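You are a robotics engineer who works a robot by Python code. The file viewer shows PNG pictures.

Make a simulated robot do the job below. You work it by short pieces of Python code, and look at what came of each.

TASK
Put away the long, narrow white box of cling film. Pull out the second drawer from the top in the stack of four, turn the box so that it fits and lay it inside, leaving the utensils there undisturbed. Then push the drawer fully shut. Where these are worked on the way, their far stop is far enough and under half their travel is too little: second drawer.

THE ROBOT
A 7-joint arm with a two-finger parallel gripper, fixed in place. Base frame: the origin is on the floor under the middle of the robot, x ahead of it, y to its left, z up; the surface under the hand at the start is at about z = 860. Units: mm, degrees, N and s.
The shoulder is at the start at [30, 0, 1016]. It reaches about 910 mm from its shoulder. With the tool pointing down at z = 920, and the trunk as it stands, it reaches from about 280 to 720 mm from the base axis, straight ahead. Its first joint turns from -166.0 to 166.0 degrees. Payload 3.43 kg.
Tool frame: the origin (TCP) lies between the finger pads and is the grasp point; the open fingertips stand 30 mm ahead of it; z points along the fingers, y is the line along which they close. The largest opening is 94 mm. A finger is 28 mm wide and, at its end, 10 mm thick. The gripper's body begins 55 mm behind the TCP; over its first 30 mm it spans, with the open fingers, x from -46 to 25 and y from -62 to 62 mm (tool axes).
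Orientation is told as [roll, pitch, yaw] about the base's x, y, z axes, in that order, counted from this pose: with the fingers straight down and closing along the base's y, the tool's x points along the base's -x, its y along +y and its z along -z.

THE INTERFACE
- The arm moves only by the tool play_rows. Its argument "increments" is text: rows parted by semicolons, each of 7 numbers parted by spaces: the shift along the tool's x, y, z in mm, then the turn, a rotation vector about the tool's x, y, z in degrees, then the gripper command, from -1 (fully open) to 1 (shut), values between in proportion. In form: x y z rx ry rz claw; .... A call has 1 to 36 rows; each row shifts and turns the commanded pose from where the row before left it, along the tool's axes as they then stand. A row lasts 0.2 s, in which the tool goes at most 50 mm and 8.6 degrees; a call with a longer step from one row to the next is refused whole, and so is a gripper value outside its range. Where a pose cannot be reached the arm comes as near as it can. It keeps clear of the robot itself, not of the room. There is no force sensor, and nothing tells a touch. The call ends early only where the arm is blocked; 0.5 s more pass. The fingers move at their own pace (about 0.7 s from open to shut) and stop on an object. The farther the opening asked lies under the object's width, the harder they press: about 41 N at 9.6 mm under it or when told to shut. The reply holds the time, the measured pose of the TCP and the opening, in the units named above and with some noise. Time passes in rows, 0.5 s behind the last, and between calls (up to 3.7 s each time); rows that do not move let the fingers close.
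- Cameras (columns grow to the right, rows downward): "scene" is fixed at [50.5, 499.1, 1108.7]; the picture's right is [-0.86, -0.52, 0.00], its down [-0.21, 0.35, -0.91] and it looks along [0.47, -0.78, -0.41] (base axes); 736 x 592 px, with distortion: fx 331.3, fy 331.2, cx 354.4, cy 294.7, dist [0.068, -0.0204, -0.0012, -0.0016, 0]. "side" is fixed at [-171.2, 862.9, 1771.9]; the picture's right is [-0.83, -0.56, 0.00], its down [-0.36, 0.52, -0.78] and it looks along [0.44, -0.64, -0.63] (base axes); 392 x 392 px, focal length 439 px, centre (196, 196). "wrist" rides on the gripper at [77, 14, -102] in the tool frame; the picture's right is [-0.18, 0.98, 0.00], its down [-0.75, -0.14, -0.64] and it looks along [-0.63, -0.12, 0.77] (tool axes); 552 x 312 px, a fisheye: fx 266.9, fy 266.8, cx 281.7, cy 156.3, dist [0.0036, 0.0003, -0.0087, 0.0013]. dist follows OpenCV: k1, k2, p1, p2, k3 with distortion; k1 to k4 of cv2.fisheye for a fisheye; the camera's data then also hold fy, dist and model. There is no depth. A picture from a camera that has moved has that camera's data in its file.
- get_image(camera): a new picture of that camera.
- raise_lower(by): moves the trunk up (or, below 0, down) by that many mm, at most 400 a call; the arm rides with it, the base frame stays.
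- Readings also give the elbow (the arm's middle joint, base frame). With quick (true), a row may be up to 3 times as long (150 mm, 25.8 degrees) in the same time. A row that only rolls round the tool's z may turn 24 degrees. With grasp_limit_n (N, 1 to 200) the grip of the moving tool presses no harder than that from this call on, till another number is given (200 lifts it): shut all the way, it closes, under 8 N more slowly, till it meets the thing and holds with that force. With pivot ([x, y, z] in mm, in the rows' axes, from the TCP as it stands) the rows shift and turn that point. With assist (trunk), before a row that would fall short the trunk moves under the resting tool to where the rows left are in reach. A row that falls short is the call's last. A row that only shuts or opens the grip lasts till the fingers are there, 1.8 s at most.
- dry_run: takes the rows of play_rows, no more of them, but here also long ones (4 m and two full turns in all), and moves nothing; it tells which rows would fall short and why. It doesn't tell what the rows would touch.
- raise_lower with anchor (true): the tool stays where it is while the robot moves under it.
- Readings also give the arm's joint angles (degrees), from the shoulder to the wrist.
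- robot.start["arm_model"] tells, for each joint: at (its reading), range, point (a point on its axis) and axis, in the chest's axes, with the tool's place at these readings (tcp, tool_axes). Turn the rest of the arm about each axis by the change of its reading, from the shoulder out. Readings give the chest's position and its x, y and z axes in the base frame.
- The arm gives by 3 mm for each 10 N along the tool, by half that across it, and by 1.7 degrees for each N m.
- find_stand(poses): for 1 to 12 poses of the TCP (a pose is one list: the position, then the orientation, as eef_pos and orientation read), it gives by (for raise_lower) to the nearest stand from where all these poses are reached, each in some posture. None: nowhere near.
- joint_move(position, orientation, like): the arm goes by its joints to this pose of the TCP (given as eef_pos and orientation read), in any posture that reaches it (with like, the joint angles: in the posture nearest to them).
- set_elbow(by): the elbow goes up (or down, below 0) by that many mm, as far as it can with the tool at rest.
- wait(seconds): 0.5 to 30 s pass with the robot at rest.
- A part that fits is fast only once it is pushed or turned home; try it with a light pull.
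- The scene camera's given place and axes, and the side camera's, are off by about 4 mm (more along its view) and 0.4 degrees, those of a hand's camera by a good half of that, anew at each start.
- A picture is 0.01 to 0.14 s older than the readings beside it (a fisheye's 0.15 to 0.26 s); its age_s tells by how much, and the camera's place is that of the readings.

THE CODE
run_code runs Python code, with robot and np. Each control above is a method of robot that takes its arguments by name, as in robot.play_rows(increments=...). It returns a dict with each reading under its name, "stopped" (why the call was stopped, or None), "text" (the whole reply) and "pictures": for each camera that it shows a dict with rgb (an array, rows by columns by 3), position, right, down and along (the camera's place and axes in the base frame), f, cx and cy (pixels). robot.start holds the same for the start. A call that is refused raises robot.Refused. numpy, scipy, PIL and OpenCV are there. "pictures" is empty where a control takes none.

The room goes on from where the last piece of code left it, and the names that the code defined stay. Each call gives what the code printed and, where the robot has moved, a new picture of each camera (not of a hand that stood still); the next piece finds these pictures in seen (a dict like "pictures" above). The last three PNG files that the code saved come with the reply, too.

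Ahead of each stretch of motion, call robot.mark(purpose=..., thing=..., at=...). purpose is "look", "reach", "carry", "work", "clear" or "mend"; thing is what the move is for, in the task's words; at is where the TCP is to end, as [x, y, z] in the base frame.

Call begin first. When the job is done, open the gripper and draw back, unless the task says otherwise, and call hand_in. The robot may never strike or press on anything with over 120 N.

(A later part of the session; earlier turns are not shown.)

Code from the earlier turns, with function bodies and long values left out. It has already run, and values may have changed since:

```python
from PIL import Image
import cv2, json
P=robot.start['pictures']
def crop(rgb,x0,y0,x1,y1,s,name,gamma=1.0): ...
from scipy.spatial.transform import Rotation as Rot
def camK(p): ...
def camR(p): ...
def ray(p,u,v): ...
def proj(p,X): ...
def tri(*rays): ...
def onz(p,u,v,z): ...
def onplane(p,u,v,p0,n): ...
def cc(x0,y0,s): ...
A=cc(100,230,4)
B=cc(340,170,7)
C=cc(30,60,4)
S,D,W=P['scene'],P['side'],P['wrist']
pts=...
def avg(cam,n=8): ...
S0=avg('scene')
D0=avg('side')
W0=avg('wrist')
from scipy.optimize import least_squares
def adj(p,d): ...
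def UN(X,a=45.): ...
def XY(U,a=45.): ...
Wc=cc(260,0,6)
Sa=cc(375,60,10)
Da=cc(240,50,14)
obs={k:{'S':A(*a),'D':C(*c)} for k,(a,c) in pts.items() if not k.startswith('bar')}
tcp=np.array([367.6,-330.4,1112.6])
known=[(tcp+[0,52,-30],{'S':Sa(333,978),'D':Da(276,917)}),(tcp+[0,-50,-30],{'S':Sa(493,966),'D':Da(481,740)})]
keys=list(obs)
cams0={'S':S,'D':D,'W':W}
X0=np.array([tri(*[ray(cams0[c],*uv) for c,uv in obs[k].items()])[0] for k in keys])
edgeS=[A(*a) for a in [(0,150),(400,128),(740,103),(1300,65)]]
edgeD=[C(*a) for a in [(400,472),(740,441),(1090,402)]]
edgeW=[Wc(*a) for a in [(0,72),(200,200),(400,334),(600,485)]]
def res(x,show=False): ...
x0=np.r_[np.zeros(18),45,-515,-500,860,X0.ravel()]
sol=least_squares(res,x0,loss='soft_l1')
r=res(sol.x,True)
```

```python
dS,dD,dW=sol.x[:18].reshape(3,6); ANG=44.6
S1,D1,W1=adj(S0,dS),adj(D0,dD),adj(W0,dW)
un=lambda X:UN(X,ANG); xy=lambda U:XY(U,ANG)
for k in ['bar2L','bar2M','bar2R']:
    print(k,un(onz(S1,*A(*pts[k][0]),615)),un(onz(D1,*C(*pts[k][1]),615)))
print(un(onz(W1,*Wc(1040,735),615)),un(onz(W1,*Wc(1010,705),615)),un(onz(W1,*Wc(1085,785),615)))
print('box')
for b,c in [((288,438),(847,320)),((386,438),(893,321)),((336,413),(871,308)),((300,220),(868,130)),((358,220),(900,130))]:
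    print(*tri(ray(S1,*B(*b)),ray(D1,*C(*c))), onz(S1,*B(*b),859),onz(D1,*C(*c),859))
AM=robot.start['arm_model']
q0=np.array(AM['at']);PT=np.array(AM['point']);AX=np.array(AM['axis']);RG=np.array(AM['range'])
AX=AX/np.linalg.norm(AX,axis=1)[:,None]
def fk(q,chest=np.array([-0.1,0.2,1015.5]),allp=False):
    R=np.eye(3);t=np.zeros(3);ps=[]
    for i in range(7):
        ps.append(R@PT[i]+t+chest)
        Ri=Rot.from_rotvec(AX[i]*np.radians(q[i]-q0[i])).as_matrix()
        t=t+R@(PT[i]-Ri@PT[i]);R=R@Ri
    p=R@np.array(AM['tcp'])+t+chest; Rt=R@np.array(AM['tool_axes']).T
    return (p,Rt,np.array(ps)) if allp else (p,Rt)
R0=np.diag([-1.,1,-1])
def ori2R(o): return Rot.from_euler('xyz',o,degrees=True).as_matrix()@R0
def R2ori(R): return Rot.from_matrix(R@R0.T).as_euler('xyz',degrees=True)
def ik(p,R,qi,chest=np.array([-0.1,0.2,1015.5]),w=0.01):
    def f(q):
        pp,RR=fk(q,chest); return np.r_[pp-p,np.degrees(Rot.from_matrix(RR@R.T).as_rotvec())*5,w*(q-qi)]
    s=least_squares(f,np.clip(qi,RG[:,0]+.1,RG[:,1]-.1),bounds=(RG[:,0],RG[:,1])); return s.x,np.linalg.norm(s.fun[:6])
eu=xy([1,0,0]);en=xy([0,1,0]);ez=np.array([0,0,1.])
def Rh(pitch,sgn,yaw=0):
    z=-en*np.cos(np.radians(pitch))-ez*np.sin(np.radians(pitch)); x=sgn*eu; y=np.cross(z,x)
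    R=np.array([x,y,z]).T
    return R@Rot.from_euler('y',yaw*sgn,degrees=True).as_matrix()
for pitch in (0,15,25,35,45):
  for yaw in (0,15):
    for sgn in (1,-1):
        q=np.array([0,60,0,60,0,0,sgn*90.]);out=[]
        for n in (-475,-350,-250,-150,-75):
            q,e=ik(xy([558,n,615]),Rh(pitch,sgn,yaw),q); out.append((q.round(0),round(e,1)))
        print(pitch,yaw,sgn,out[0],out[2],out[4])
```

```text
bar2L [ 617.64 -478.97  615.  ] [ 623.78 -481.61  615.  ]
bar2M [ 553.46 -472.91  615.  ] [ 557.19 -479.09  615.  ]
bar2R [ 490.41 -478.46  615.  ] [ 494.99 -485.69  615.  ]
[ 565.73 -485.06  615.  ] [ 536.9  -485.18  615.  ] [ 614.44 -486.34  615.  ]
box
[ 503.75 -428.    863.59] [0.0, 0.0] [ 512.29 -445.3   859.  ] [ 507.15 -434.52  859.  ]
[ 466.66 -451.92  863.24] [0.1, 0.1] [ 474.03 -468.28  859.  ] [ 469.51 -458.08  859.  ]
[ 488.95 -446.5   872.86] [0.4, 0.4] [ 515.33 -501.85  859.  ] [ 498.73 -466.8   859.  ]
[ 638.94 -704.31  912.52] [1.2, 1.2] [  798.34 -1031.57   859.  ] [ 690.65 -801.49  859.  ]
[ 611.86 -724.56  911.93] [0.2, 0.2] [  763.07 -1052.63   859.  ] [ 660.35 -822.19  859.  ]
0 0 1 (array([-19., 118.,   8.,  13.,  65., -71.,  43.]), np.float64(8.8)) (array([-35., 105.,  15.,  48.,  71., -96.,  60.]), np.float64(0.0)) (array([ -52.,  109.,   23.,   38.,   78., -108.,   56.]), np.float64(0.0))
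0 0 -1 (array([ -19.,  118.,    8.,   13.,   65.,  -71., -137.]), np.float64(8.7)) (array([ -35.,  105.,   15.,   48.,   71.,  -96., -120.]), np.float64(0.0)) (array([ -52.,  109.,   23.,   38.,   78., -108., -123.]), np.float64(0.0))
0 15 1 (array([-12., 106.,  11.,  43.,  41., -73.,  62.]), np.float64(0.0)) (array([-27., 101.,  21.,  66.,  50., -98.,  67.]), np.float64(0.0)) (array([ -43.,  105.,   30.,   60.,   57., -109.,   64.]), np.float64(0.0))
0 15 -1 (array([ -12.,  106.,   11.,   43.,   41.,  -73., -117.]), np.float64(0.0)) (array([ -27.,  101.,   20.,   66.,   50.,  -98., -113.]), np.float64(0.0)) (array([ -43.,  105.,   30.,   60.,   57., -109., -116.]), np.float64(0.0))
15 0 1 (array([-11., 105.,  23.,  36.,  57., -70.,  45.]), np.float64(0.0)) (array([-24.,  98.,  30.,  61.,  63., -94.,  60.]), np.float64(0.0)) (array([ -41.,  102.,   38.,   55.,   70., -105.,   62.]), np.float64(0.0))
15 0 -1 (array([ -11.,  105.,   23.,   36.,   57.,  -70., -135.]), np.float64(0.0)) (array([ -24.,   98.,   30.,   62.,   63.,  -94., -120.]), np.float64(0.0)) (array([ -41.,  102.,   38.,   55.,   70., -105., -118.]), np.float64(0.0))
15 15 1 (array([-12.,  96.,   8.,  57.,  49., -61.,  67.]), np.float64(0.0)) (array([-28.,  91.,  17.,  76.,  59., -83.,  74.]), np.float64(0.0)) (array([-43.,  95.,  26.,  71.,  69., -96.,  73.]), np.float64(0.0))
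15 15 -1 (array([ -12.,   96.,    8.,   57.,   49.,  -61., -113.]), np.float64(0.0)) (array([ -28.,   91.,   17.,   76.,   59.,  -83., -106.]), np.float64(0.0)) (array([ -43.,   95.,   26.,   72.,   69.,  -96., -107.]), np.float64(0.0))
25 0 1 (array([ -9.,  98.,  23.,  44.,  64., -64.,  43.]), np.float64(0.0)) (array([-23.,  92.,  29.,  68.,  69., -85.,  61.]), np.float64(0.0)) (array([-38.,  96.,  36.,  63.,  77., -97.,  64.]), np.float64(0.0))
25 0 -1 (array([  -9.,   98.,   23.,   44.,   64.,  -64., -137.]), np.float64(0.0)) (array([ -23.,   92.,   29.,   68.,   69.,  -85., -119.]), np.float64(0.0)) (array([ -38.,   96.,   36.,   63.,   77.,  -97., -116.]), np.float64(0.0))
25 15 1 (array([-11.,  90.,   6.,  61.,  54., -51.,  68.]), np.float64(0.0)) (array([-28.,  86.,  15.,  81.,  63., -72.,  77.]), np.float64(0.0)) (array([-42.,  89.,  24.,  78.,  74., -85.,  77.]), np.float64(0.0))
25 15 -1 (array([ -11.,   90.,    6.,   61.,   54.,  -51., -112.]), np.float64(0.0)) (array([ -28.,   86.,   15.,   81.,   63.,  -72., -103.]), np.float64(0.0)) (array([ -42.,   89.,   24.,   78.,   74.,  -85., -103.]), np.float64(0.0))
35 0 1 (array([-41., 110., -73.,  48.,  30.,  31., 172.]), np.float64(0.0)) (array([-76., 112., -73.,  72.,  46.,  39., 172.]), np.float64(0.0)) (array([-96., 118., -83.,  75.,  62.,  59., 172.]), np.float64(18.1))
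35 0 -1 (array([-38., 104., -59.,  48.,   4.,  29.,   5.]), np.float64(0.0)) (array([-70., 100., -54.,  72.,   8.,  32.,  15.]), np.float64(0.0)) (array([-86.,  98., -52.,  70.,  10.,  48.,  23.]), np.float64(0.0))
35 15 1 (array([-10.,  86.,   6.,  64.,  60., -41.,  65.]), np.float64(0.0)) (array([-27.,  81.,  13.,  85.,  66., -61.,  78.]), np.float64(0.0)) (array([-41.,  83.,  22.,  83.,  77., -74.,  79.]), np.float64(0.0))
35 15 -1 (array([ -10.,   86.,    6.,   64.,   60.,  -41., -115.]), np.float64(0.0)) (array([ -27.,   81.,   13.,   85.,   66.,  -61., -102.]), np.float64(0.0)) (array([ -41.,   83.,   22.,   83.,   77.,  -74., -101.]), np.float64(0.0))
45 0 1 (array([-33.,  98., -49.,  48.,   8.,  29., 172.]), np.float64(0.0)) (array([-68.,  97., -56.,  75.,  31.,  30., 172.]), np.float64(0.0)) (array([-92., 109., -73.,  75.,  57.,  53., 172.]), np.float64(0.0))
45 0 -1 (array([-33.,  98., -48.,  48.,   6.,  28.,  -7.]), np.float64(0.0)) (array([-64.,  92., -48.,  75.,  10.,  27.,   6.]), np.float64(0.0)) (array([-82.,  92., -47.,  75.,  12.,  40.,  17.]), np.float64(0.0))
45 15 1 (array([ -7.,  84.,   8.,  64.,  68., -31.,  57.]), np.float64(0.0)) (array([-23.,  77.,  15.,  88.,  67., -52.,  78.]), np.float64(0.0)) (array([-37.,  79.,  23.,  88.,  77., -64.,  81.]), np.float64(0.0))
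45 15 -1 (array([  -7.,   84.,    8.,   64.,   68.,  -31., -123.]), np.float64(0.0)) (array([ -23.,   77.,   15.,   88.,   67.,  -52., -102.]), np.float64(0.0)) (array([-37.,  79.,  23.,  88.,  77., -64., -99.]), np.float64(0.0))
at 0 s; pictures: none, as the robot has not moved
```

```python
from scipy.spatial.transform import Slerp
from scipy.interpolate import CubicSpline, BSpline
cmd={'p':np.array([367.6,-330.5,1112.5]),'R':ori2R([0,-0.03,0.03]),'g':-1.0}
def g_of(mm): return float(np.clip(1-mm/47,-1,1))
def bez(ctrl,t):
    c=np.array(ctrl,float)
    while len(c)>1: c=c[:-1]*(1-t)+c[1:]*t
    return c[0]
def ease(N,ramp=0.25):
    t=(np.arange(N)+0.5)/N; v=np.minimum(1,np.minimum(t,1-t)/ramp); v=np.sin(v*np.pi/2); s=np.cumsum(v); return s/s[-1]
def sm(t,a=0,b=1):
    t=np.clip((t-a)/(b-a),0,1); return t*t*(3-2*t)
def curve(ctrl,R1,N,g1=None,rot=(0,1),gw=(0,1),start=None,ramp=0.25):
    st=start or cmd
    ctrl=[st['p']]+[np.array(c,float) for c in ctrl]
    ts=np.linspace(0,1,400);ps=np.array([bez(ctrl,t) for t in ts]);L=np.r_[0,np.cumsum(np.linalg.norm(np.diff(ps,axis=0),axis=1))]
    sl=Slerp([0,1],Rot.from_matrix([st['R'],R1])); g1=st['g'] if g1 is None else g1; out=[]
    for s in ease(N,ramp):
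        p=np.array([np.interp(s*L[-1],L,ps[:,i]) for i in range(3)])
        r=float(np.clip((s-rot[0])/(rot[1]-rot[0]),0,1))
        if rot!=(0,1): r=0.5*r+0.5*sm(r)
        out.append({'p':p,'R':sl(r).as_matrix(),'g':st['g']+(g1-st['g'])*float(np.clip((s-gw[0])/(gw[1]-gw[0]),0,1))})
    return out
def rows(path,start=None):
    st=start or cmd; p,R=st['p'],st['R'];o=[];mx=[0,0]
    for w in path:
        d=R.T@(w['p']-p); r=np.degrees(Rot.from_matrix(R.T@w['R']).as_rotvec())
        mx=[max(mx[0],np.linalg.norm(d)),max(mx[1],np.linalg.norm(r))]
        o.append(' '.join(f'{v:.3f}' for v in [*d,*r,w['g']])); p,R=w['p'],w['R']
    return '; '.join(o),np.round(mx,1)
def dry(path):
    s,mx=rows(path); print('rows',len(path),'max',mx); print(robot.dry_run(increments=s)['text'])
log=[]
def play(path,**kw):
    s,mx=rows(path); r=robot.play_rows(increments=s,**kw); log.append(r)
    cmd.update(path[-1])
    e=np.array(r['eef_pos']); er=np.degrees(Rot.from_matrix(ori2R(r['orientation'])@cmd['R'].T).as_rotvec())
    print('stopped',r['stopped'],'| t',r['clock'],'| un',un(e),'err',un(e-cmd['p']),'rot err',er,'| grip',r['grip_width'],'| q',r['joint angles'],'elbow un',un(r['elbow']),'trunk',r['trunk travel left (down, up)'])
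    return r
RH=Rh(25,-1,6)
print(un(RH.T), R2ori(RH))
bar=xy([558,-483,615]); grasp=bar-RH[:,2]*14; pre=grasp-RH[:,2]*60
print(un(grasp),un(pre))
path1=curve([xy([200,-370,1113]),xy([500,-270,900]),pre-RH[:,2]*70,pre],RH,26,g1=g_of(40),gw=(0.3,0.8),rot=(0,0.95))
dry(path1)
q=q0.copy()
for w in path1[::2]+[path1[-1]]:
    q,e=ik(w['p'],w['R'],q); _,_,ps=fk(q,allp=True); print(un(w['p']).round(0),q.round(0),round(e,1),'elbow',un(ps[3]).round(0),'wrist',un(ps[5]).round(0))
```

```text
[[-0.99 -0.09 -0.04]
 [ 0.    0.42 -0.91]
 [ 0.1  -0.9  -0.42]] [-65.12  -2.53  50.04]
[ 556.54 -470.38  620.88] [ 550.26 -416.3   646.1 ]
rows 26 max [37.1  4.9]
every row is in reach
[  33. -491. 1112.] [ 44.  16.  -0.  87.   0.  77. -44.] 0.0 elbow [  25. -154. 1356.] wrist [  33. -490. 1317.]
[  62. -472. 1110.] [ 41.  12.   1.  93.  -1.  73. -41.] 0.0 elbow [  31. -132. 1364.] wrist [  63. -465. 1315.]
[ 113. -441. 1098.] [ 36.   7.   4. 102.  -4.  66. -34.] 0.0 elbow [  38. -100. 1373.] wrist [ 118. -421. 1302.]
[ 174. -410. 1074.] [ 29.   4.   9. 110. -10.  57. -23.] 0.0 elbow [  44.  -78. 1376.] wrist [ 184. -368. 1274.]
[ 235. -384. 1041.] [ 21.   5.  14. 117. -21.  48.  -7.] 0.0 elbow [  57.  -77. 1376.] wrist [ 248. -317. 1234.]
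[ 294. -364. 1001.] [ 11.  10.  15. 120. -40.  42.  15.] 0.0 elbow [  86.  -96. 1368.] wrist [ 308. -271. 1183.]
[ 350. -349.  954.] [ -1.  19.  14. 120. -61.  42.  37.] 0.0 elbow [ 138. -118. 1349.] wrist [ 362. -230. 1121.]
[ 402. -340.  903.] [-11.  30.  11. 117. -78.  46.  54.] 0.0 elbow [ 204. -134. 1312.] wrist [ 409. -199. 1052.]
[ 450. -338.  846.] [-18.  43.   8. 111. -90.  51.  64.] 0.0 elbow [ 268. -140. 1258.] wrist [ 449. -179.  976.]
[ 491. -344.  785.] [-22.  56.   5. 102. -97.  55.  69.] 0.0 elbow [ 320. -139. 1191.] wrist [ 483. -172.  896.]
[ 524. -362.  722.] [ -25.   68.    2.   90. -102.   57.   69.] 0.0 elbow [ 353. -140. 1115.] wrist [ 508. -181.  818.]
[ 544. -389.  672.] [ -24.   79.    0.   78. -104.   57.   67.] 0.0 elbow [ 363. -147. 1051.] wrist [ 522. -204.  758.]
[ 550. -412.  648.] [ -22.   84.   -0.   70. -105.   55.   65.] 0.0 elbow [ 360. -159. 1020.] wrist [ 528. -228.  734.]
[ 550. -416.  646.] [ -22.   84.   -0.   69. -105.   55.   64.] 0.0 elbow [ 360. -160. 1016.] wrist [ 529. -232.  732.]
at 0 s; pictures: scene, wrist, side
```

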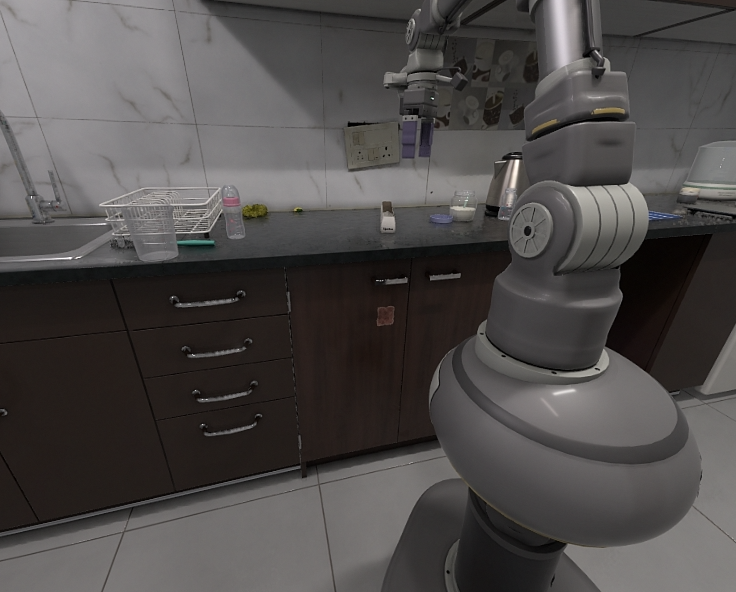

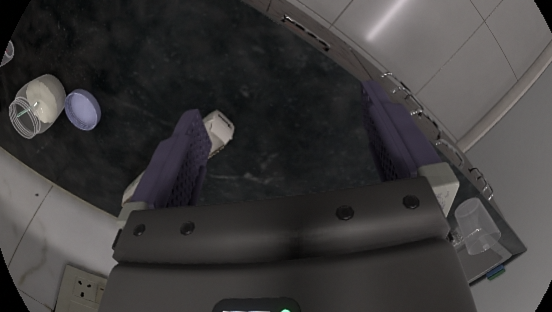

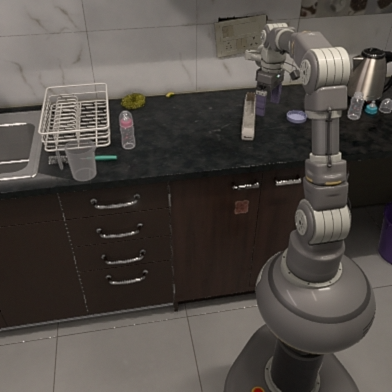

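```python
robot.mark(purpose='reach',thing='handle of the second drawer',at=[float(v) for v in grasp])
r=play(path1)
Wp=avg('wrist',3);Sp=avg('scene',3);Dp=avg('side',3)
print(Wp['position'],Wp['along'], cmd['p']+cmd['R']@[77,14,-102])
crop(Wp['rgb'],100,0,460,240,4,'a.png',0.7)
crop(Sp['rgb'],150,270,330,420,6,'b.png',0.6)
```

```text
stopped None | t 5.7 | un [ 549.94 -416.48  644.2 ] err [-0.33 -0.17 -1.9 ] rot err [ 0.14 -0.09 -0.14] | grip 39.9 | q [-21.9, 84.3, 0.2, 69.4, -105.0, 55.0, 64.7] elbow un [ 360.28 -161.89 1010.7 ] trunk [-25.0, 565.0]
[558.7  92.4 671.7] [ 0.98  0.01 -0.19] [558.41  93.18 672.88]
at 6 s; pictures: scene, wrist, side, a.png, b.png
```

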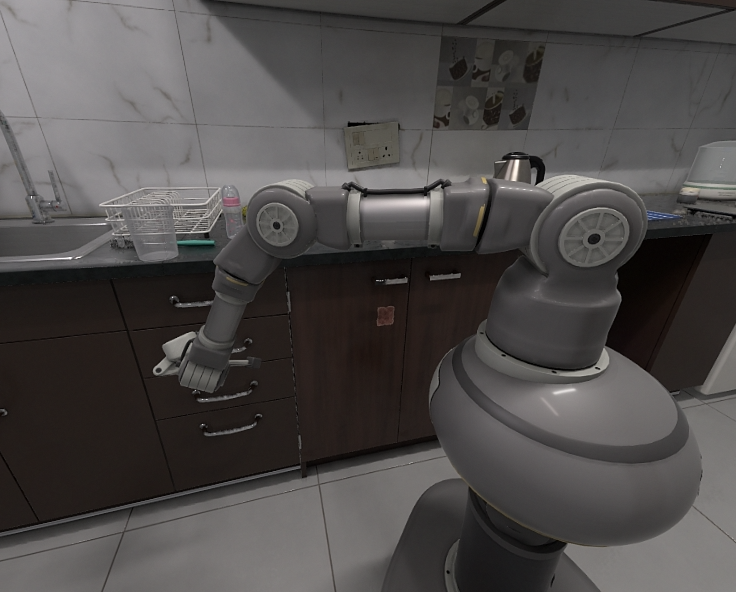

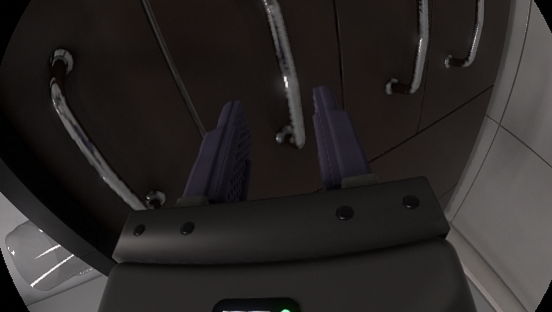

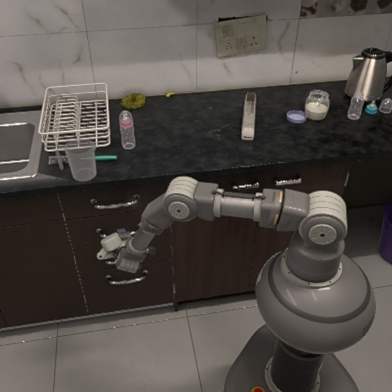

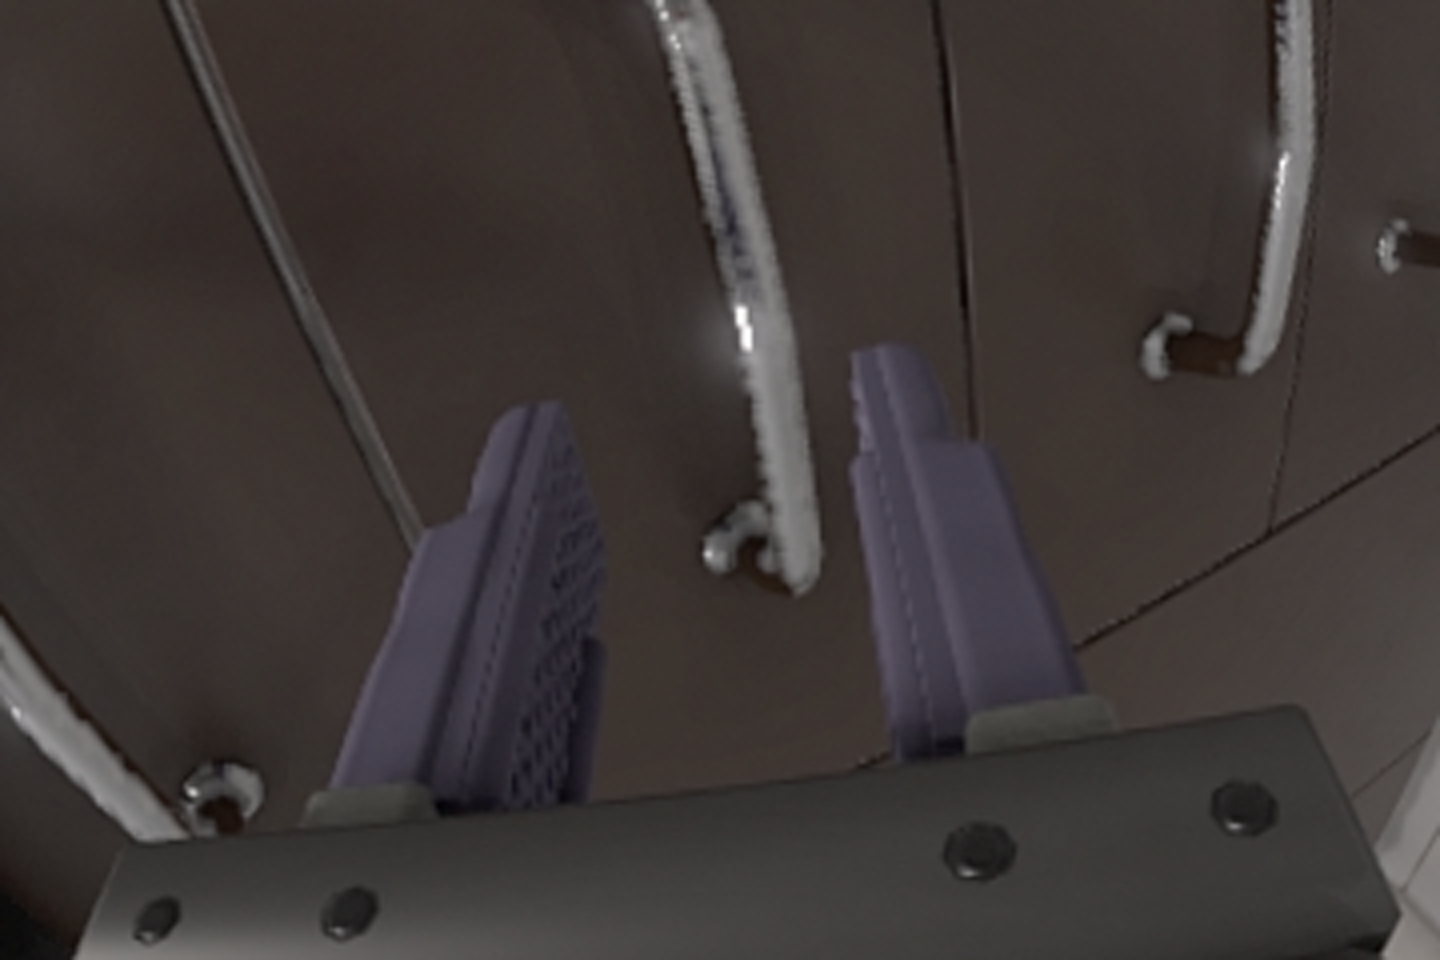

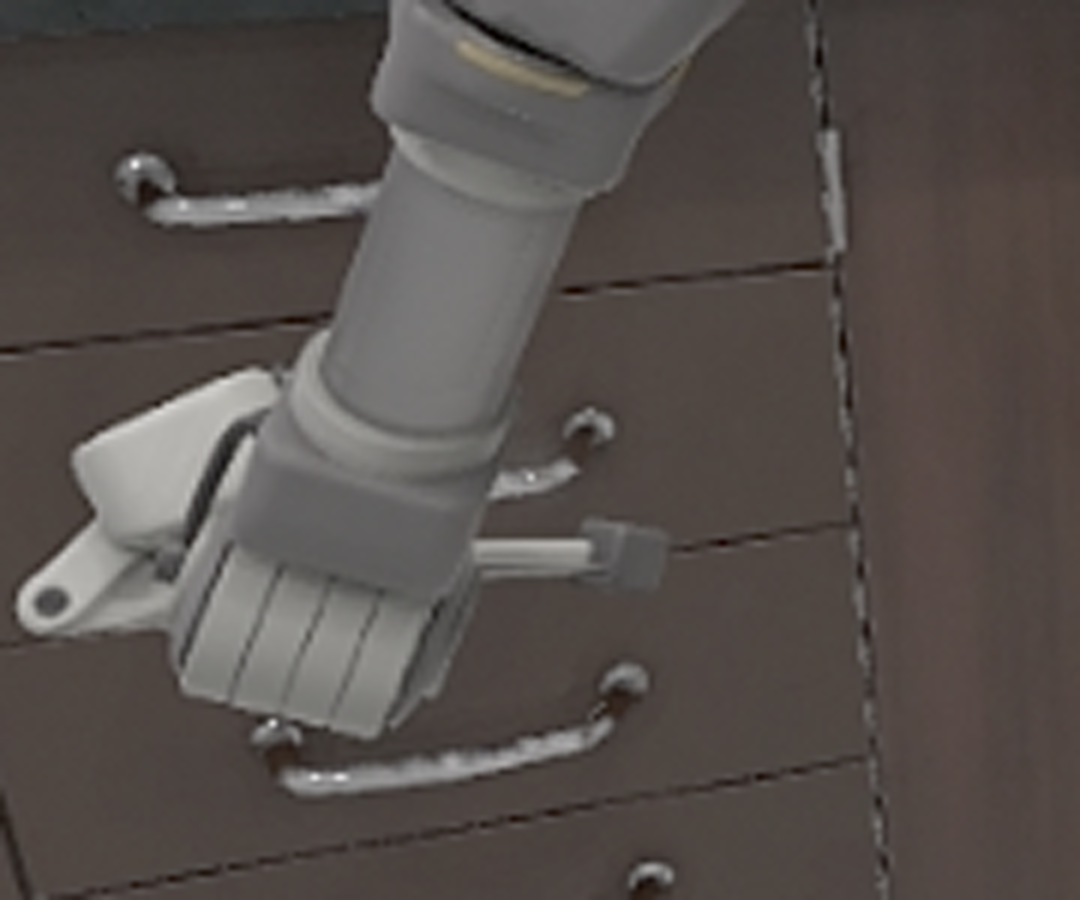

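```python
def overlay(p,x0,y0,x1,y1,s,name,lines=(),dots=(),gamma=0.7):
    a=p['rgb'][y0:y1,x0:x1].astype(np.float32)/255
    a=cv2.resize((np.clip(a,0,1)**gamma*255).astype(np.uint8),None,fx=s,fy=s,interpolation=cv2.INTER_CUBIC).copy()
    f=lambda X:((proj(p,X)-[x0,y0]+0.5)*s-0.5)
    for L in lines:
        col=L[2] if len(L)>2 else (0,255,0)
        X=np.linspace(xy(L[0]),xy(L[1]),30); cv2.polylines(a,[np.round(f(X)*16).astype(np.int32)],False,col,1,cv2.LINE_AA,4)
    for d in dots: cv2.circle(a,tuple(np.round(f(xy(d))[0]).astype(int)),3,(255,0,0),-1)
    Image.fromarray(a).save(name)
nf=-516.8
L=[((365,nf,z),(749,nf,z)) for z in (686,541,396.7)]+[((749,nf,100),(749,nf,830))]+[((490,-483,z),(626,-483,z),(255,255,0)) for z in (759,614.8,469,345.7)]
dots=[(u,nf+2,z) for u in (481,635.5) for z in (759,614.8,469,345.7)]
overlay(Wp,0,0,552,312,3,'a.png',L,dots)
Wa=cc(100,0,4)
for uv in [(690,30),(725,170),(768,330),(790,500)]: print(un(onplane(Wp,*Wa(*uv),xy([0,-483,0]),en)))
```

```text
[ 502.77 -483.    609.56]
[ 527.79 -483.    608.8 ]
[ 560.31 -483.    606.93]
[ 599.78 -483.    609.22]
at 6 s; pictures: a.png
```

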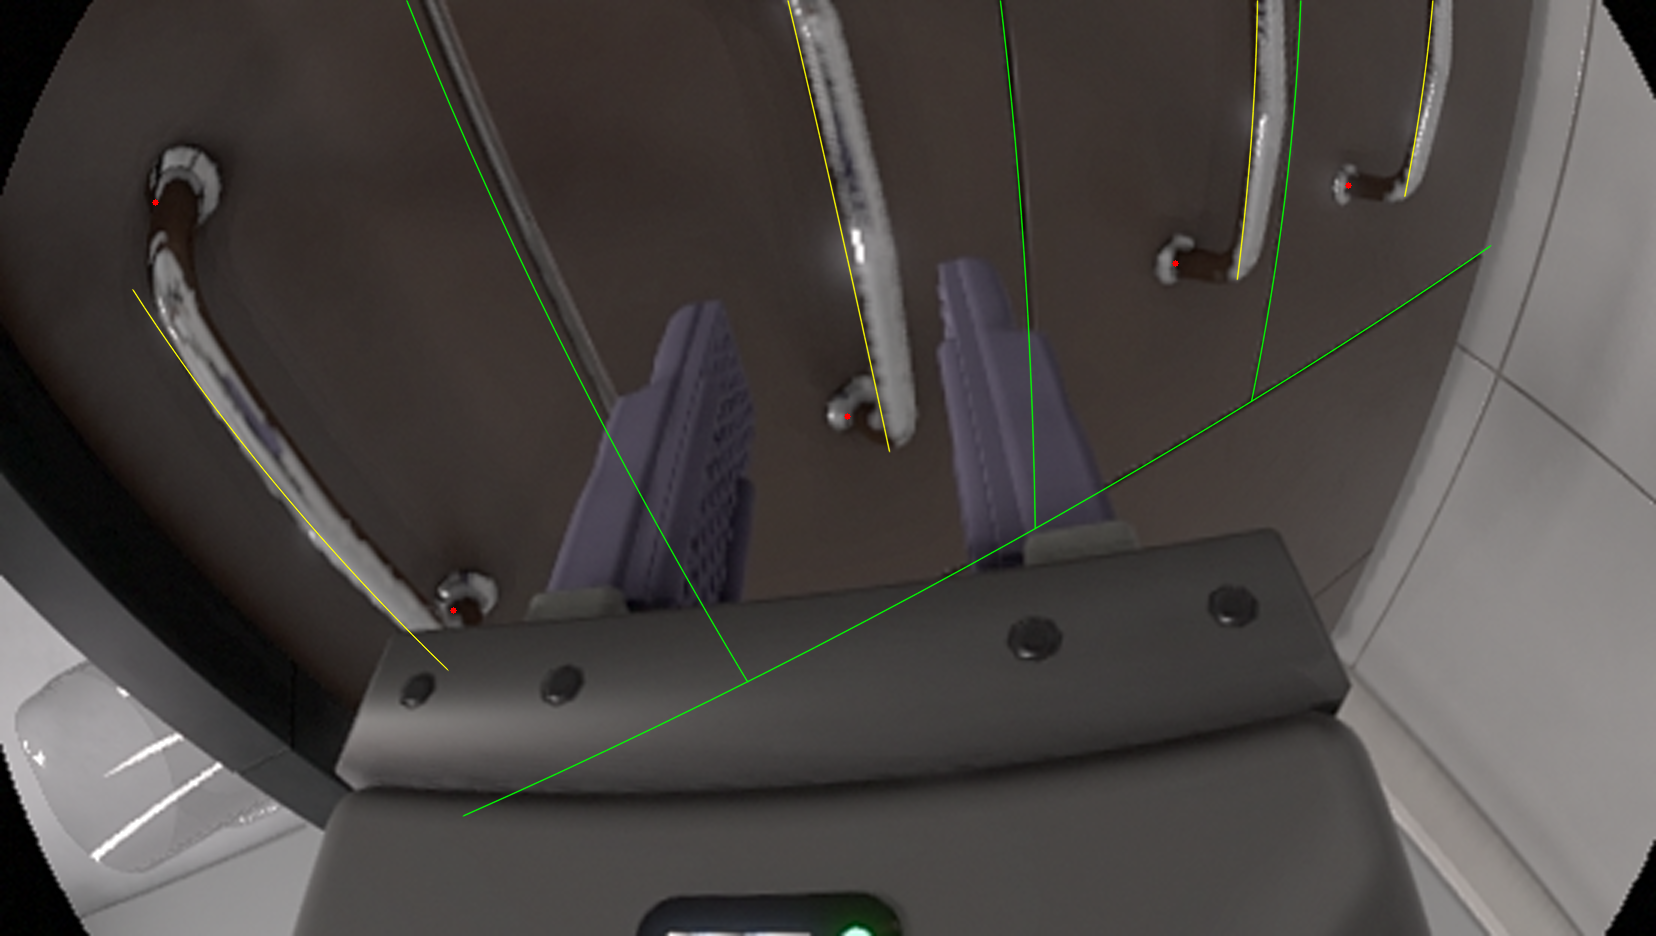

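```python
def adjw(p,d):
    # correction in the camera's own axes (same for every pose)
    q=dict(p); Rc=camR(p).T
    q['position']=np.array(p['position'],float)+Rc@d[:3]
    Rn=Rc@Rot.from_rotvec(np.radians(d[3:6])).as_matrix()
    q['right'],q['down'],q['along']=Rn.T
    return q
W3=cc(0,0,3)
for k,w in {'h1R':(186,185),'h1L':(466,598),'h2L':(857,408),'h3L':(1177,259),'h4L':(1349,185),'d34L':(1252,398)}.items(): obs[k]['V']=W3(*w)
lineV={'d12L':[W3(430,5),W3(520,208),W3(600,385)],'d23L':[W3(1003,5),W3(1022,180),W3(1030,300)],'d34L':[W3(1298,10),W3(1280,250)]}
def mk(x):
    return {'S':adj(S,x[0:6]),'D':adj(D,x[6:12]),'W':adjw(W,x[12:18]),'V':adjw(Wp,x[12:18])}
def res(x,show=False):
    cams=mk(x)
    a,nf,ne,zc=x[18:22]; X=x[22:].reshape(-1,3); r=[]
    for i,c in enumerate('SDW'):
        sg=(4,0.35) if c!='W' else (2,0.25)
        r+=list(x[6*i:6*i+3]/sg[0])+list(x[6*i+3:6*i+6]/sg[1])
    U=dict(zip(keys,UN(X,a)))
    for k,Xk in zip(keys,X):
        for c,uv in obs[k].items(): r+=list((proj(cams[c],Xk)[0]-uv)/(0.4 if c in 'SD' else 0.9))
        if k[0]=='h': r.append((U[k][1]-nf-3)/1.5)
        if k[0]=='d': r.append((U[k][1]-nf)/1)
    for k in ['h1','h2','h3','h4','d12','d23','d34']: r.append((U[k+'L'][2]-U[k+'R'][2])/1)
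    for s in 'LR':
        for k in ['h2','h3','h4']: r.append((U[k+s][0]-U['h1'+s][0])/1.)
        for k in ['d23','d34']: r.append((U[k+s][0]-U['d12'+s][0])/1.5)
    for k,E in lineV.items():
        for uv in E: r.append((onplane(cams['V'],*uv,XY([0,nf,0],a),XY([0,1,0],a))[2]-U[k][2])/1.5)
    r.append(U['tile'][2]/5); r.append((zc-860)/4)
    for Xk,o in known:
        for c,uv in o.items(): r+=list((proj(cams[c],Xk)[0]-uv)/0.5)
    for c,E in (('S',edgeS),('D',edgeD),('W',edgeW)):
        for uv in E: r.append((UN(onz(cams[c],*uv,zc),a)[1]-ne)/(4 if c!='W' else 1.5))
    if show:
        for k in keys: print(k,U[k])
    return np.array(r)
sol2=least_squares(res,sol.x,loss='soft_l1')
print(sol2.cost,sol2.x[:18].reshape(3,6),sol2.x[18:22]); r=res(sol2.x,True); print(np.sort(np.abs(r))[-10:])
dS,dD,dW=sol2.x[:18].reshape(3,6); ANG=float(sol2.x[18]); eu=xy([1,0,0]);en=xy([0,1,0])
V=adjw(Wp,dW);U=dict(zip(keys,un(sol2.x[22:].reshape(-1,3))))
for k,uvs in {'h1':[(180,320),(255,425),(320,520)],'h2':[(818,25),(845,130),(877,250),(892,375)],'h3':[(1273,20),(1265,130),(1252,230)],'h4':[(1443,20),(1432,100)]}.items():
    print(k,[un(onz(V,*W3(*uv),U[k+'L'][2])).round(1) for uv in uvs])
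```

```text
32.64688751872225 [[-5.41 -0.58 -0.1  -0.02  0.14 -0.1 ]
 [-1.91 -0.19  0.25  0.25  0.09  0.28]
 [-0.96  3.68 -3.67 -0.05 -0.21 -0.01]] [  44.8  -519.34 -494.05  858.68]
h1L [ 634.72 -516.41  757.74]
h1R [ 479.92 -517.53  756.86]
h2L [ 634.68 -515.38  613.87]
h2R [ 479.93 -516.21  614.12]
h3L [ 635.01 -516.48  468.56]
h3R [ 480.14 -516.64  468.47]
h4L [ 634.81 -516.21  345.01]
h4R [ 480.28 -516.42  345.02]
d12L [ 749.66 -519.5   685.51]
d12R [ 363.79 -519.03  684.86]
d23L [ 747.92 -519.6   540.46]
d23R [ 363.58 -519.14  540.25]
d34L [ 748.99 -519.56  395.55]
d34R [ 364.53 -519.23  395.46]
foot [ 354.73 -562.57  -19.19]
stick [  77.36 -524.53  639.73]
teal [ 535.77 -613.6   871.51]
logo [  33.19 -661.85  873.  ]
tile [ 305.74 -506.24    0.4 ]
lid [-210.42 -783.08  877.94]
[1.35 1.4  1.4  1.73 1.84 1.84 2.   2.26 2.29 6.37]
h1 [array([ 499.6, -481.5,  757.7]), array([ 529.5, -481.4,  757.7]), array([ 556.6, -476.8,  757.7])]
h2 [array([ 501. , -479. ,  613.9]), array([ 525. , -476.9,  613.9]), array([ 554.2, -472.9,  613.9]), array([ 596.4, -479.5,  613.9])]
h3 [array([ 527.4, -477.9,  468.6]), array([ 565.6, -479. ,  468.6]), array([ 604.7, -480.6,  468.6])]
h4 [array([ 539.3, -477.8,  345. ]), array([ 576.4, -478.4,  345. ])]
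at 6 s; pictures: none, as the robot has not moved
```

```python
NF=-519.3
RH=Rh(25,-1,6)
bar=xy([557,-477.5,615]); grasp=bar-RH[:,2]*11
robot.mark(purpose='reach',thing='handle of the second drawer',at=[float(v) for v in grasp])
p=curve([grasp-RH[:,2]*35,grasp],RH,7,g1=g_of(36),ramp=0.4)
p+= [dict(p[-1],g=1.0)]
r=play(p,grasp_limit_n=28)
if r['stopped'] is None and 4<r['grip_width']<20:
    end=grasp+en*260
    robot.mark(purpose='work',thing='second drawer',at=[float(v) for v in end])
    p=curve([end],RH,16,ramp=0.3)
    r=play(p)
Wp2=avg('wrist',3);Sp=avg('scene',3);Dp=avg('side',3)
crop(Sp['rgb'],80,250,380,500,4,'a.png',0.6)
crop(Dp['rgb'],40,170,220,330,7,'b.png',0.6)
```

```text
stopped None | t 9.7 | un [ 556.28 -466.74  614.1 ] err [ 0.43  0.85 -5.52] rot err [ 0.47  0.15 -0.02] | grip 11.2 | q [-18.1, 92.0, -0.8, 55.5, -104.0, 50.3, 58.3] elbow un [ 347.55 -183.35  966.9 ] trunk [-25.0, 565.0]
stopped None | t 13.2 | un [ 554.61 -210.56  614.7 ] err [-1.24 -2.97 -4.92] rot err [ 0.28 -0.08 -0.04] | grip 11.2 | q [-38.1, 87.2, 9.0, 74.1, -96.3, 70.8, 71.8] elbow un [ 383.95  -56.72 1003.1 ] trunk [-25.0, 565.0]
at 13 s; pictures: scene, wrist, side, a.png, b.png
```

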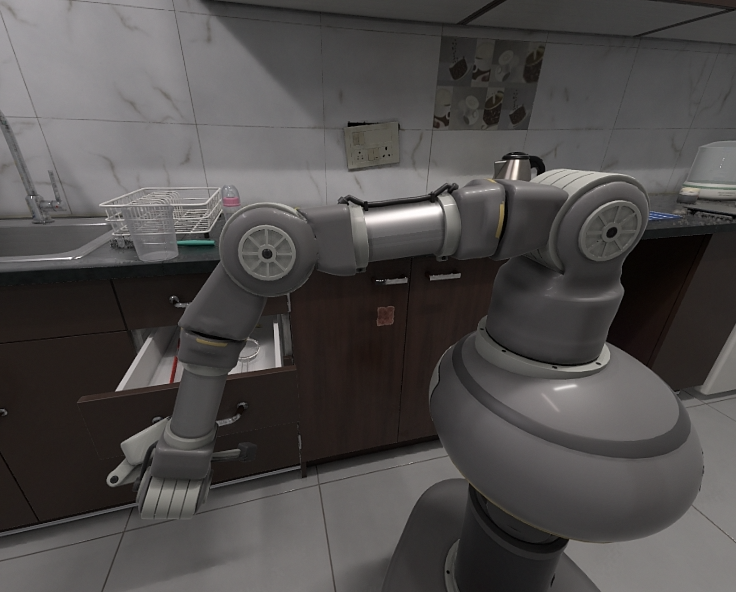

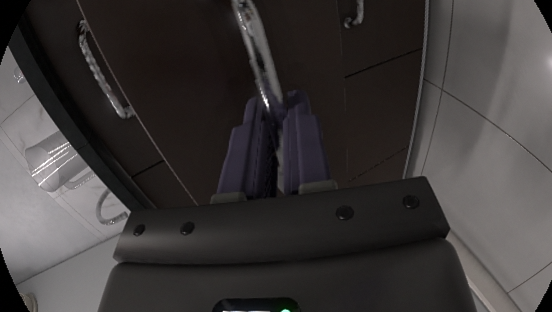

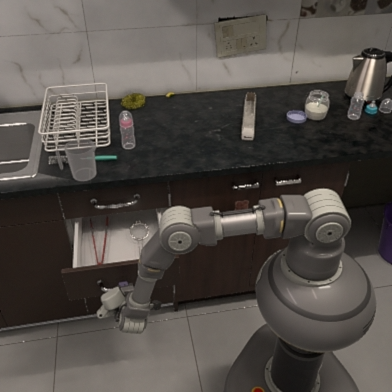

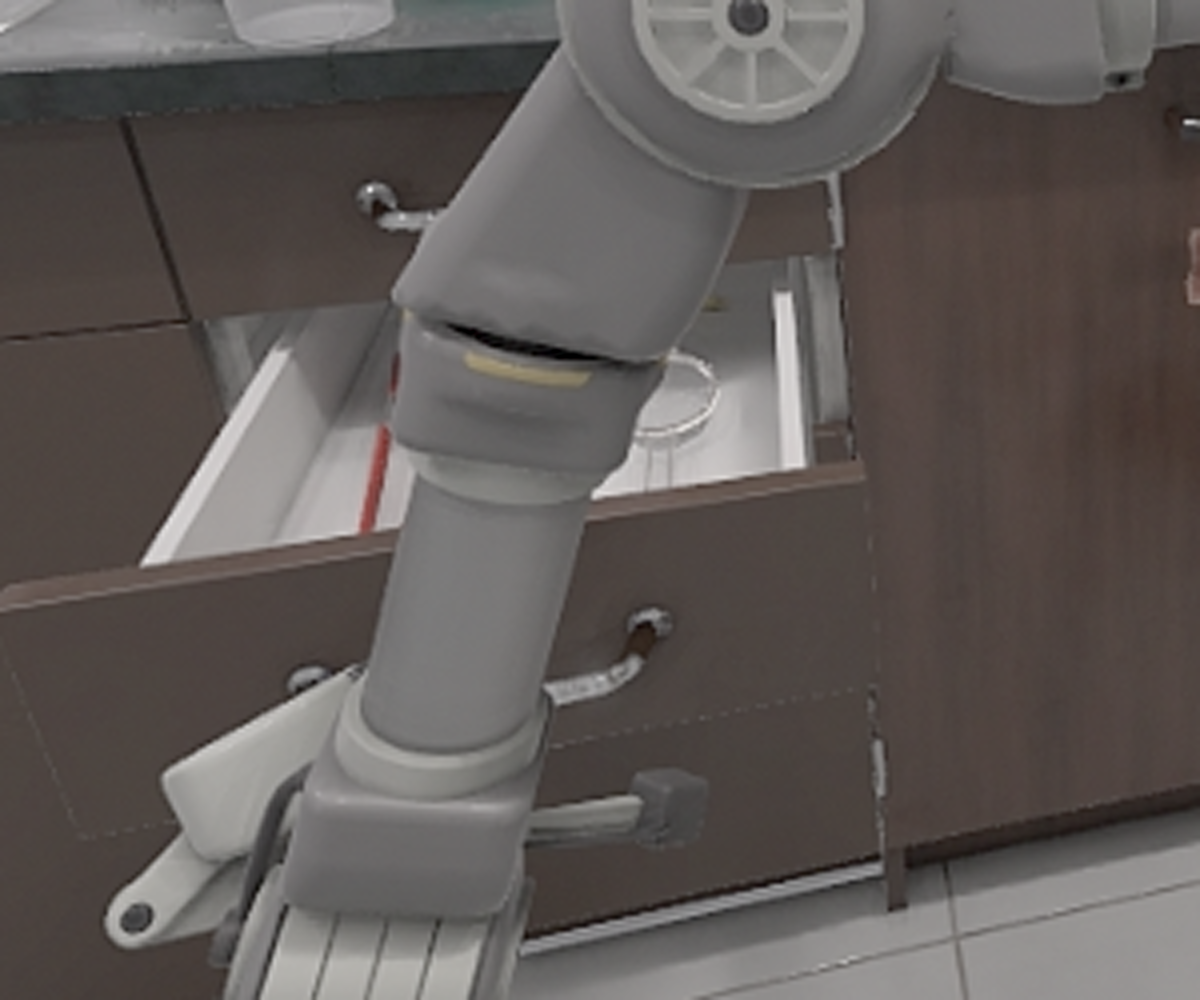

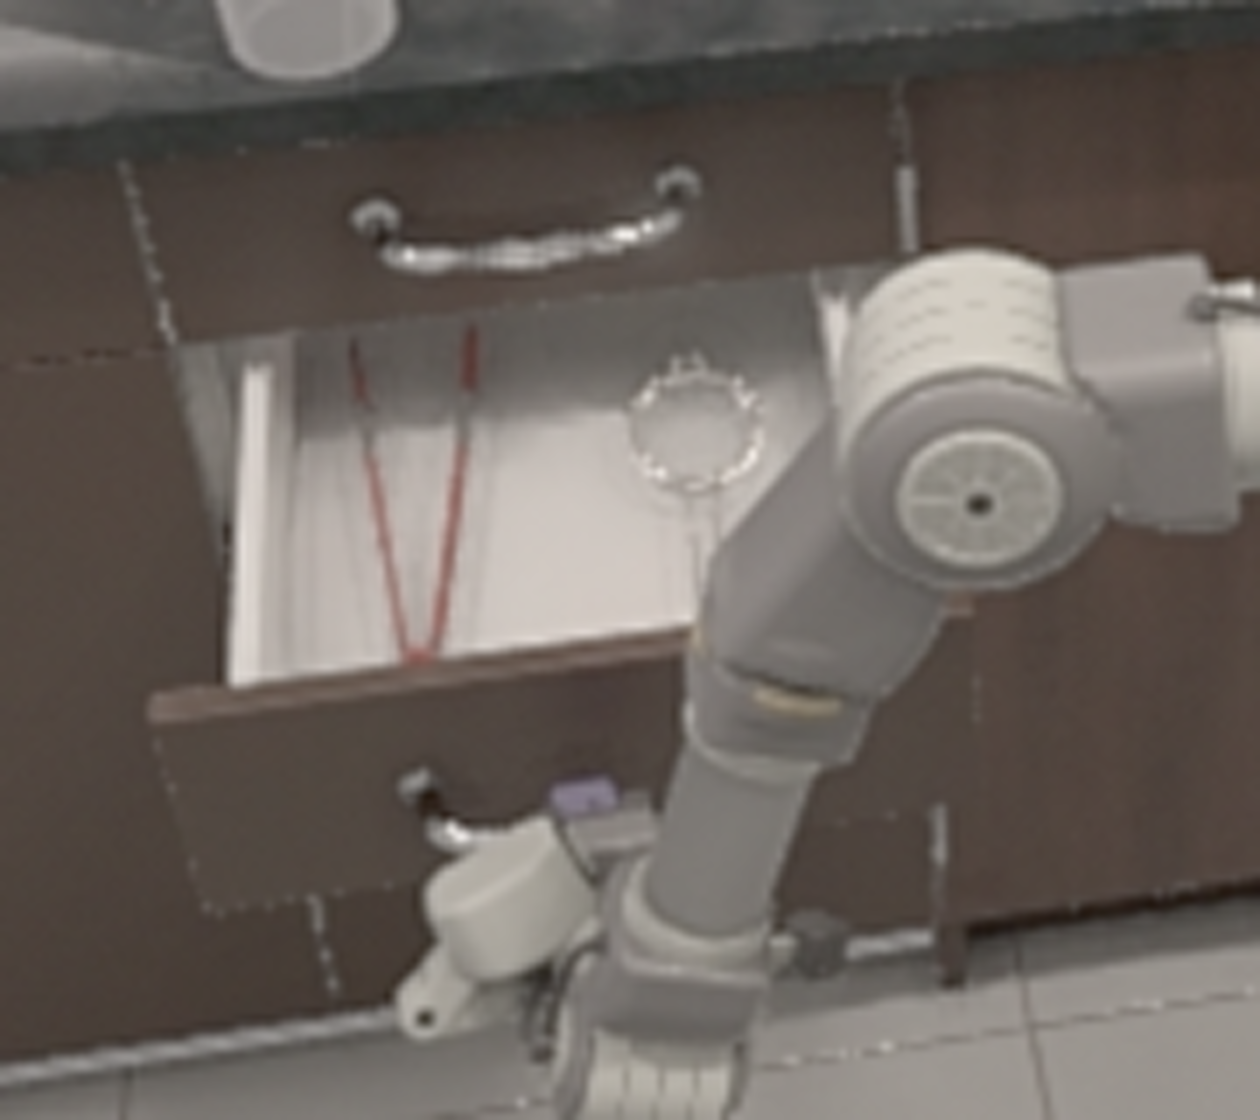

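```python
S2,D2=adj(Sp,dS),adj(Dp,dD)
Sa=cc(80,250,4);Da=cc(40,170,7)
print('front top corners',un(onz(S2,*Sa(0,608),684)),un(onz(S2,*Sa(864,478),684)),un(onz(S2,*Sa(860,461),684)),un(onz(D2,*Da(150,722),684)),un(onz(D2,*Da(152,698),684)),un(onz(D2,*Da(972,612),684)))
print('rosette',un(onz(S2,*Sa(650,624),614)),un(onz(D2,*Da(421,788),614)))
def t2(s,d): 
    X,e=tri(ray(S2,*Sa(*s)),ray(D2,*Da(*d))); return un(X),e
print('shadow on left wall',t2((281,349),(256,370)),'right',t2((782,291),(830,297)))
print('strainer right',t2((718,392),(764,425)),'near',t2((660,436),(697,490)))
for z in (640,650,660):
    print(z,'left wall top in',[un(onz(S2,*Sa(*a),z)) for a in [(291,349),(170,562)]],[un(onz(D2,*Da(*a),z)) for a in [(269,370),(262,680)]])
for z in (550,560,570,580):
    print(z,'left floor edge',[un(onz(S2,*Sa(*a),z)) for a in [(330,425),(272,545)]],[un(onz(D2,*Da(*a),z)) for a in [(297,440),(294,670)]])
for z in (570,585):
    print(z,'tongs',[un(onz(D2,*Da(*a),z)) for a in [(470,330),(464,420),(437,655),(354,345),(410,655)]],[un(onz(S2,*Sa(*a),z)) for a in [(384,430),(366,530)]])
for z in (585,600):
    print(z,'strainer',[un(onz(D2,*Da(*a),z)) for a in [(629,425),(764,425),(690,370),(697,490)]])
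```

```text
front top corners [ 740.63 -261.92  684.  ] [ 364.92 -260.81  684.  ] [ 365.8  -276.16  684.  ] [ 747.59 -264.08  684.  ] [ 747.49 -278.74  684.  ] [ 365.61 -263.84  684.  ]
rosette [ 478.44 -259.97  614.  ] [ 634.4 -262.9  614. ]
shadow on left wall (array([ 712.99, -534.33,  652.14]), [0.2, 0.2]) right (array([ 403.29, -541.38,  649.29]), [1.0, 1.0])
strainer right (array([ 449.27, -494.56,  602.7 ]), [1.0, 1.0]) near (array([ 487.52, -459.32,  595.83]), [1.0, 1.0])
640 left wall top in [array([ 715.5, -555.8,  640. ]), array([ 712.21, -339.38,  640.  ])] [array([ 708.68, -546.62,  640.  ]), array([ 706.21, -321.88,  640.  ])]
650 left wall top in [array([ 708.41, -537.06,  650.  ]), array([ 705.19, -325.27,  650.  ])] [array([ 706.7, -535.3,  650. ]), array([ 704.25, -312.55,  650.  ])]
660 left wall top in [array([ 701.32, -518.33,  660.  ]), array([ 698.18, -311.16,  660.  ])] [array([ 704.73, -523.99,  660.  ]), array([ 702.3 , -303.23,  660.  ])]
550 left floor edge [array([ 722.57, -602.75,  550.  ]), array([ 721.41, -468.21,  550.  ])] [array([ 709.24, -585.9 ,  550.  ]), array([ 707.43, -409.88,  550.  ])]
560 left floor edge [array([ 716.5, -586.2,  560. ]), array([ 715.36, -454.07,  560.  ])] [array([ 707.4, -575.1,  560. ]), array([ 705.61, -400.52,  560.  ])]
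570 left floor edge [array([ 710.42, -569.64,  570.  ]), array([ 709.31, -439.92,  570.  ])] [array([ 705.57, -564.3 ,  570.  ]), array([ 703.79, -391.16,  570.  ])]
580 left floor edge [array([ 704.35, -553.09,  580.  ]), array([ 703.25, -425.78,  580.  ])] [array([ 703.74, -553.5 ,  580.  ]), array([ 701.97, -381.8 ,  580.  ])]
570 tongs [array([ 608.16, -639.73,  570.  ]), array([ 613.26, -563.88,  570.  ]), array([ 630.91, -388.37,  570.  ]), array([ 674.6 , -638.68,  570.  ]), array([ 644.71, -390.88,  570.  ])] [array([ 673.82, -553.95,  570.  ]), array([ 659.18, -440.92,  570.  ])]
585 tongs [array([ 606.63, -622.59,  585.  ]), array([ 611.66, -547.68,  585.  ]), array([ 629.09, -374.36,  585.  ]), array([ 672.23, -621.55,  585.  ]), array([ 642.71, -376.84,  585.  ])] [array([ 665.73, -529.56,  585.  ]), array([ 651.49, -419.67,  585.  ])]
585 strainer [array([ 521.55, -527.21,  585.  ]), array([ 447.77, -513.77,  585.  ]), array([ 484.72, -566.06,  585.  ]), array([ 488.42, -469.61,  585.  ])]
600 strainer [array([ 521.09, -511.27,  600.  ]), array([ 448.24, -498.01,  600.  ]), array([ 484.73, -549.64,  600.  ]), array([ 488.38, -454.4 ,  600.  ])]
at 13 s; pictures: none, as the robot has not moved
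```

```python
g0=grasp.copy()
for out,N in ((318,6),(368,6),(412,5)):
    end=g0+en*out-ez*2.5-eu*1.0
    robot.mark(purpose='work',thing='second drawer',at=[float(v) for v in end])
    r=play(curve([end],RH,N,ramp=0.3))
    lag=un(np.array(r['eef_pos'])-cmd['p'])[1]
    if r['stopped'] or lag<-6.5 or r['grip_width']<8: break
Wp3=avg('wrist',3);Sp=avg('scene',3);Dp=avg('side',3)
crop(Sp['rgb'],20,280,320,530,4,'a.png',0.6)
crop(Dp['rgb'],40,190,220,350,7,'b.png',0.6)
```

```text
stopped None | t 14.9 | un [ 556.39 -153.28  613.6 ] err [ 1.54 -3.69 -3.52] rot err [ 0.08 -0.17 -0.25] | grip 11.2 | q [-43.0, 87.9, 11.4, 73.1, -92.5, 74.8, 72.0] elbow un [388.22 -23.89 997.7 ] trunk [-25.0, 565.0]
stopped None | t 16.7 | un [ 555.08 -101.38  614.6 ] err [ 0.23 -1.79 -2.52] rot err [ 0.01 -0.25 -0.35] | grip 11.2 | q [-47.5, 88.9, 13.6, 70.8, -89.1, 78.4, 71.5] elbow un [386.41   7.07 994.1 ] trunk [-33.0, 557.0]
stopped None | t 18.2 | un [554.51 -58.81 614.  ] err [-0.34 -3.23 -3.12] rot err [ 0.22 -0.16 -0.14] | grip 11.2 | q [-51.3, 90.0, 15.3, 68.0, -86.4, 81.2, 70.8] elbow un [380.39  30.38 989.  ] trunk [-25.0, 565.0]
at 18 s; pictures: scene, wrist, side, a.png, b.png
```

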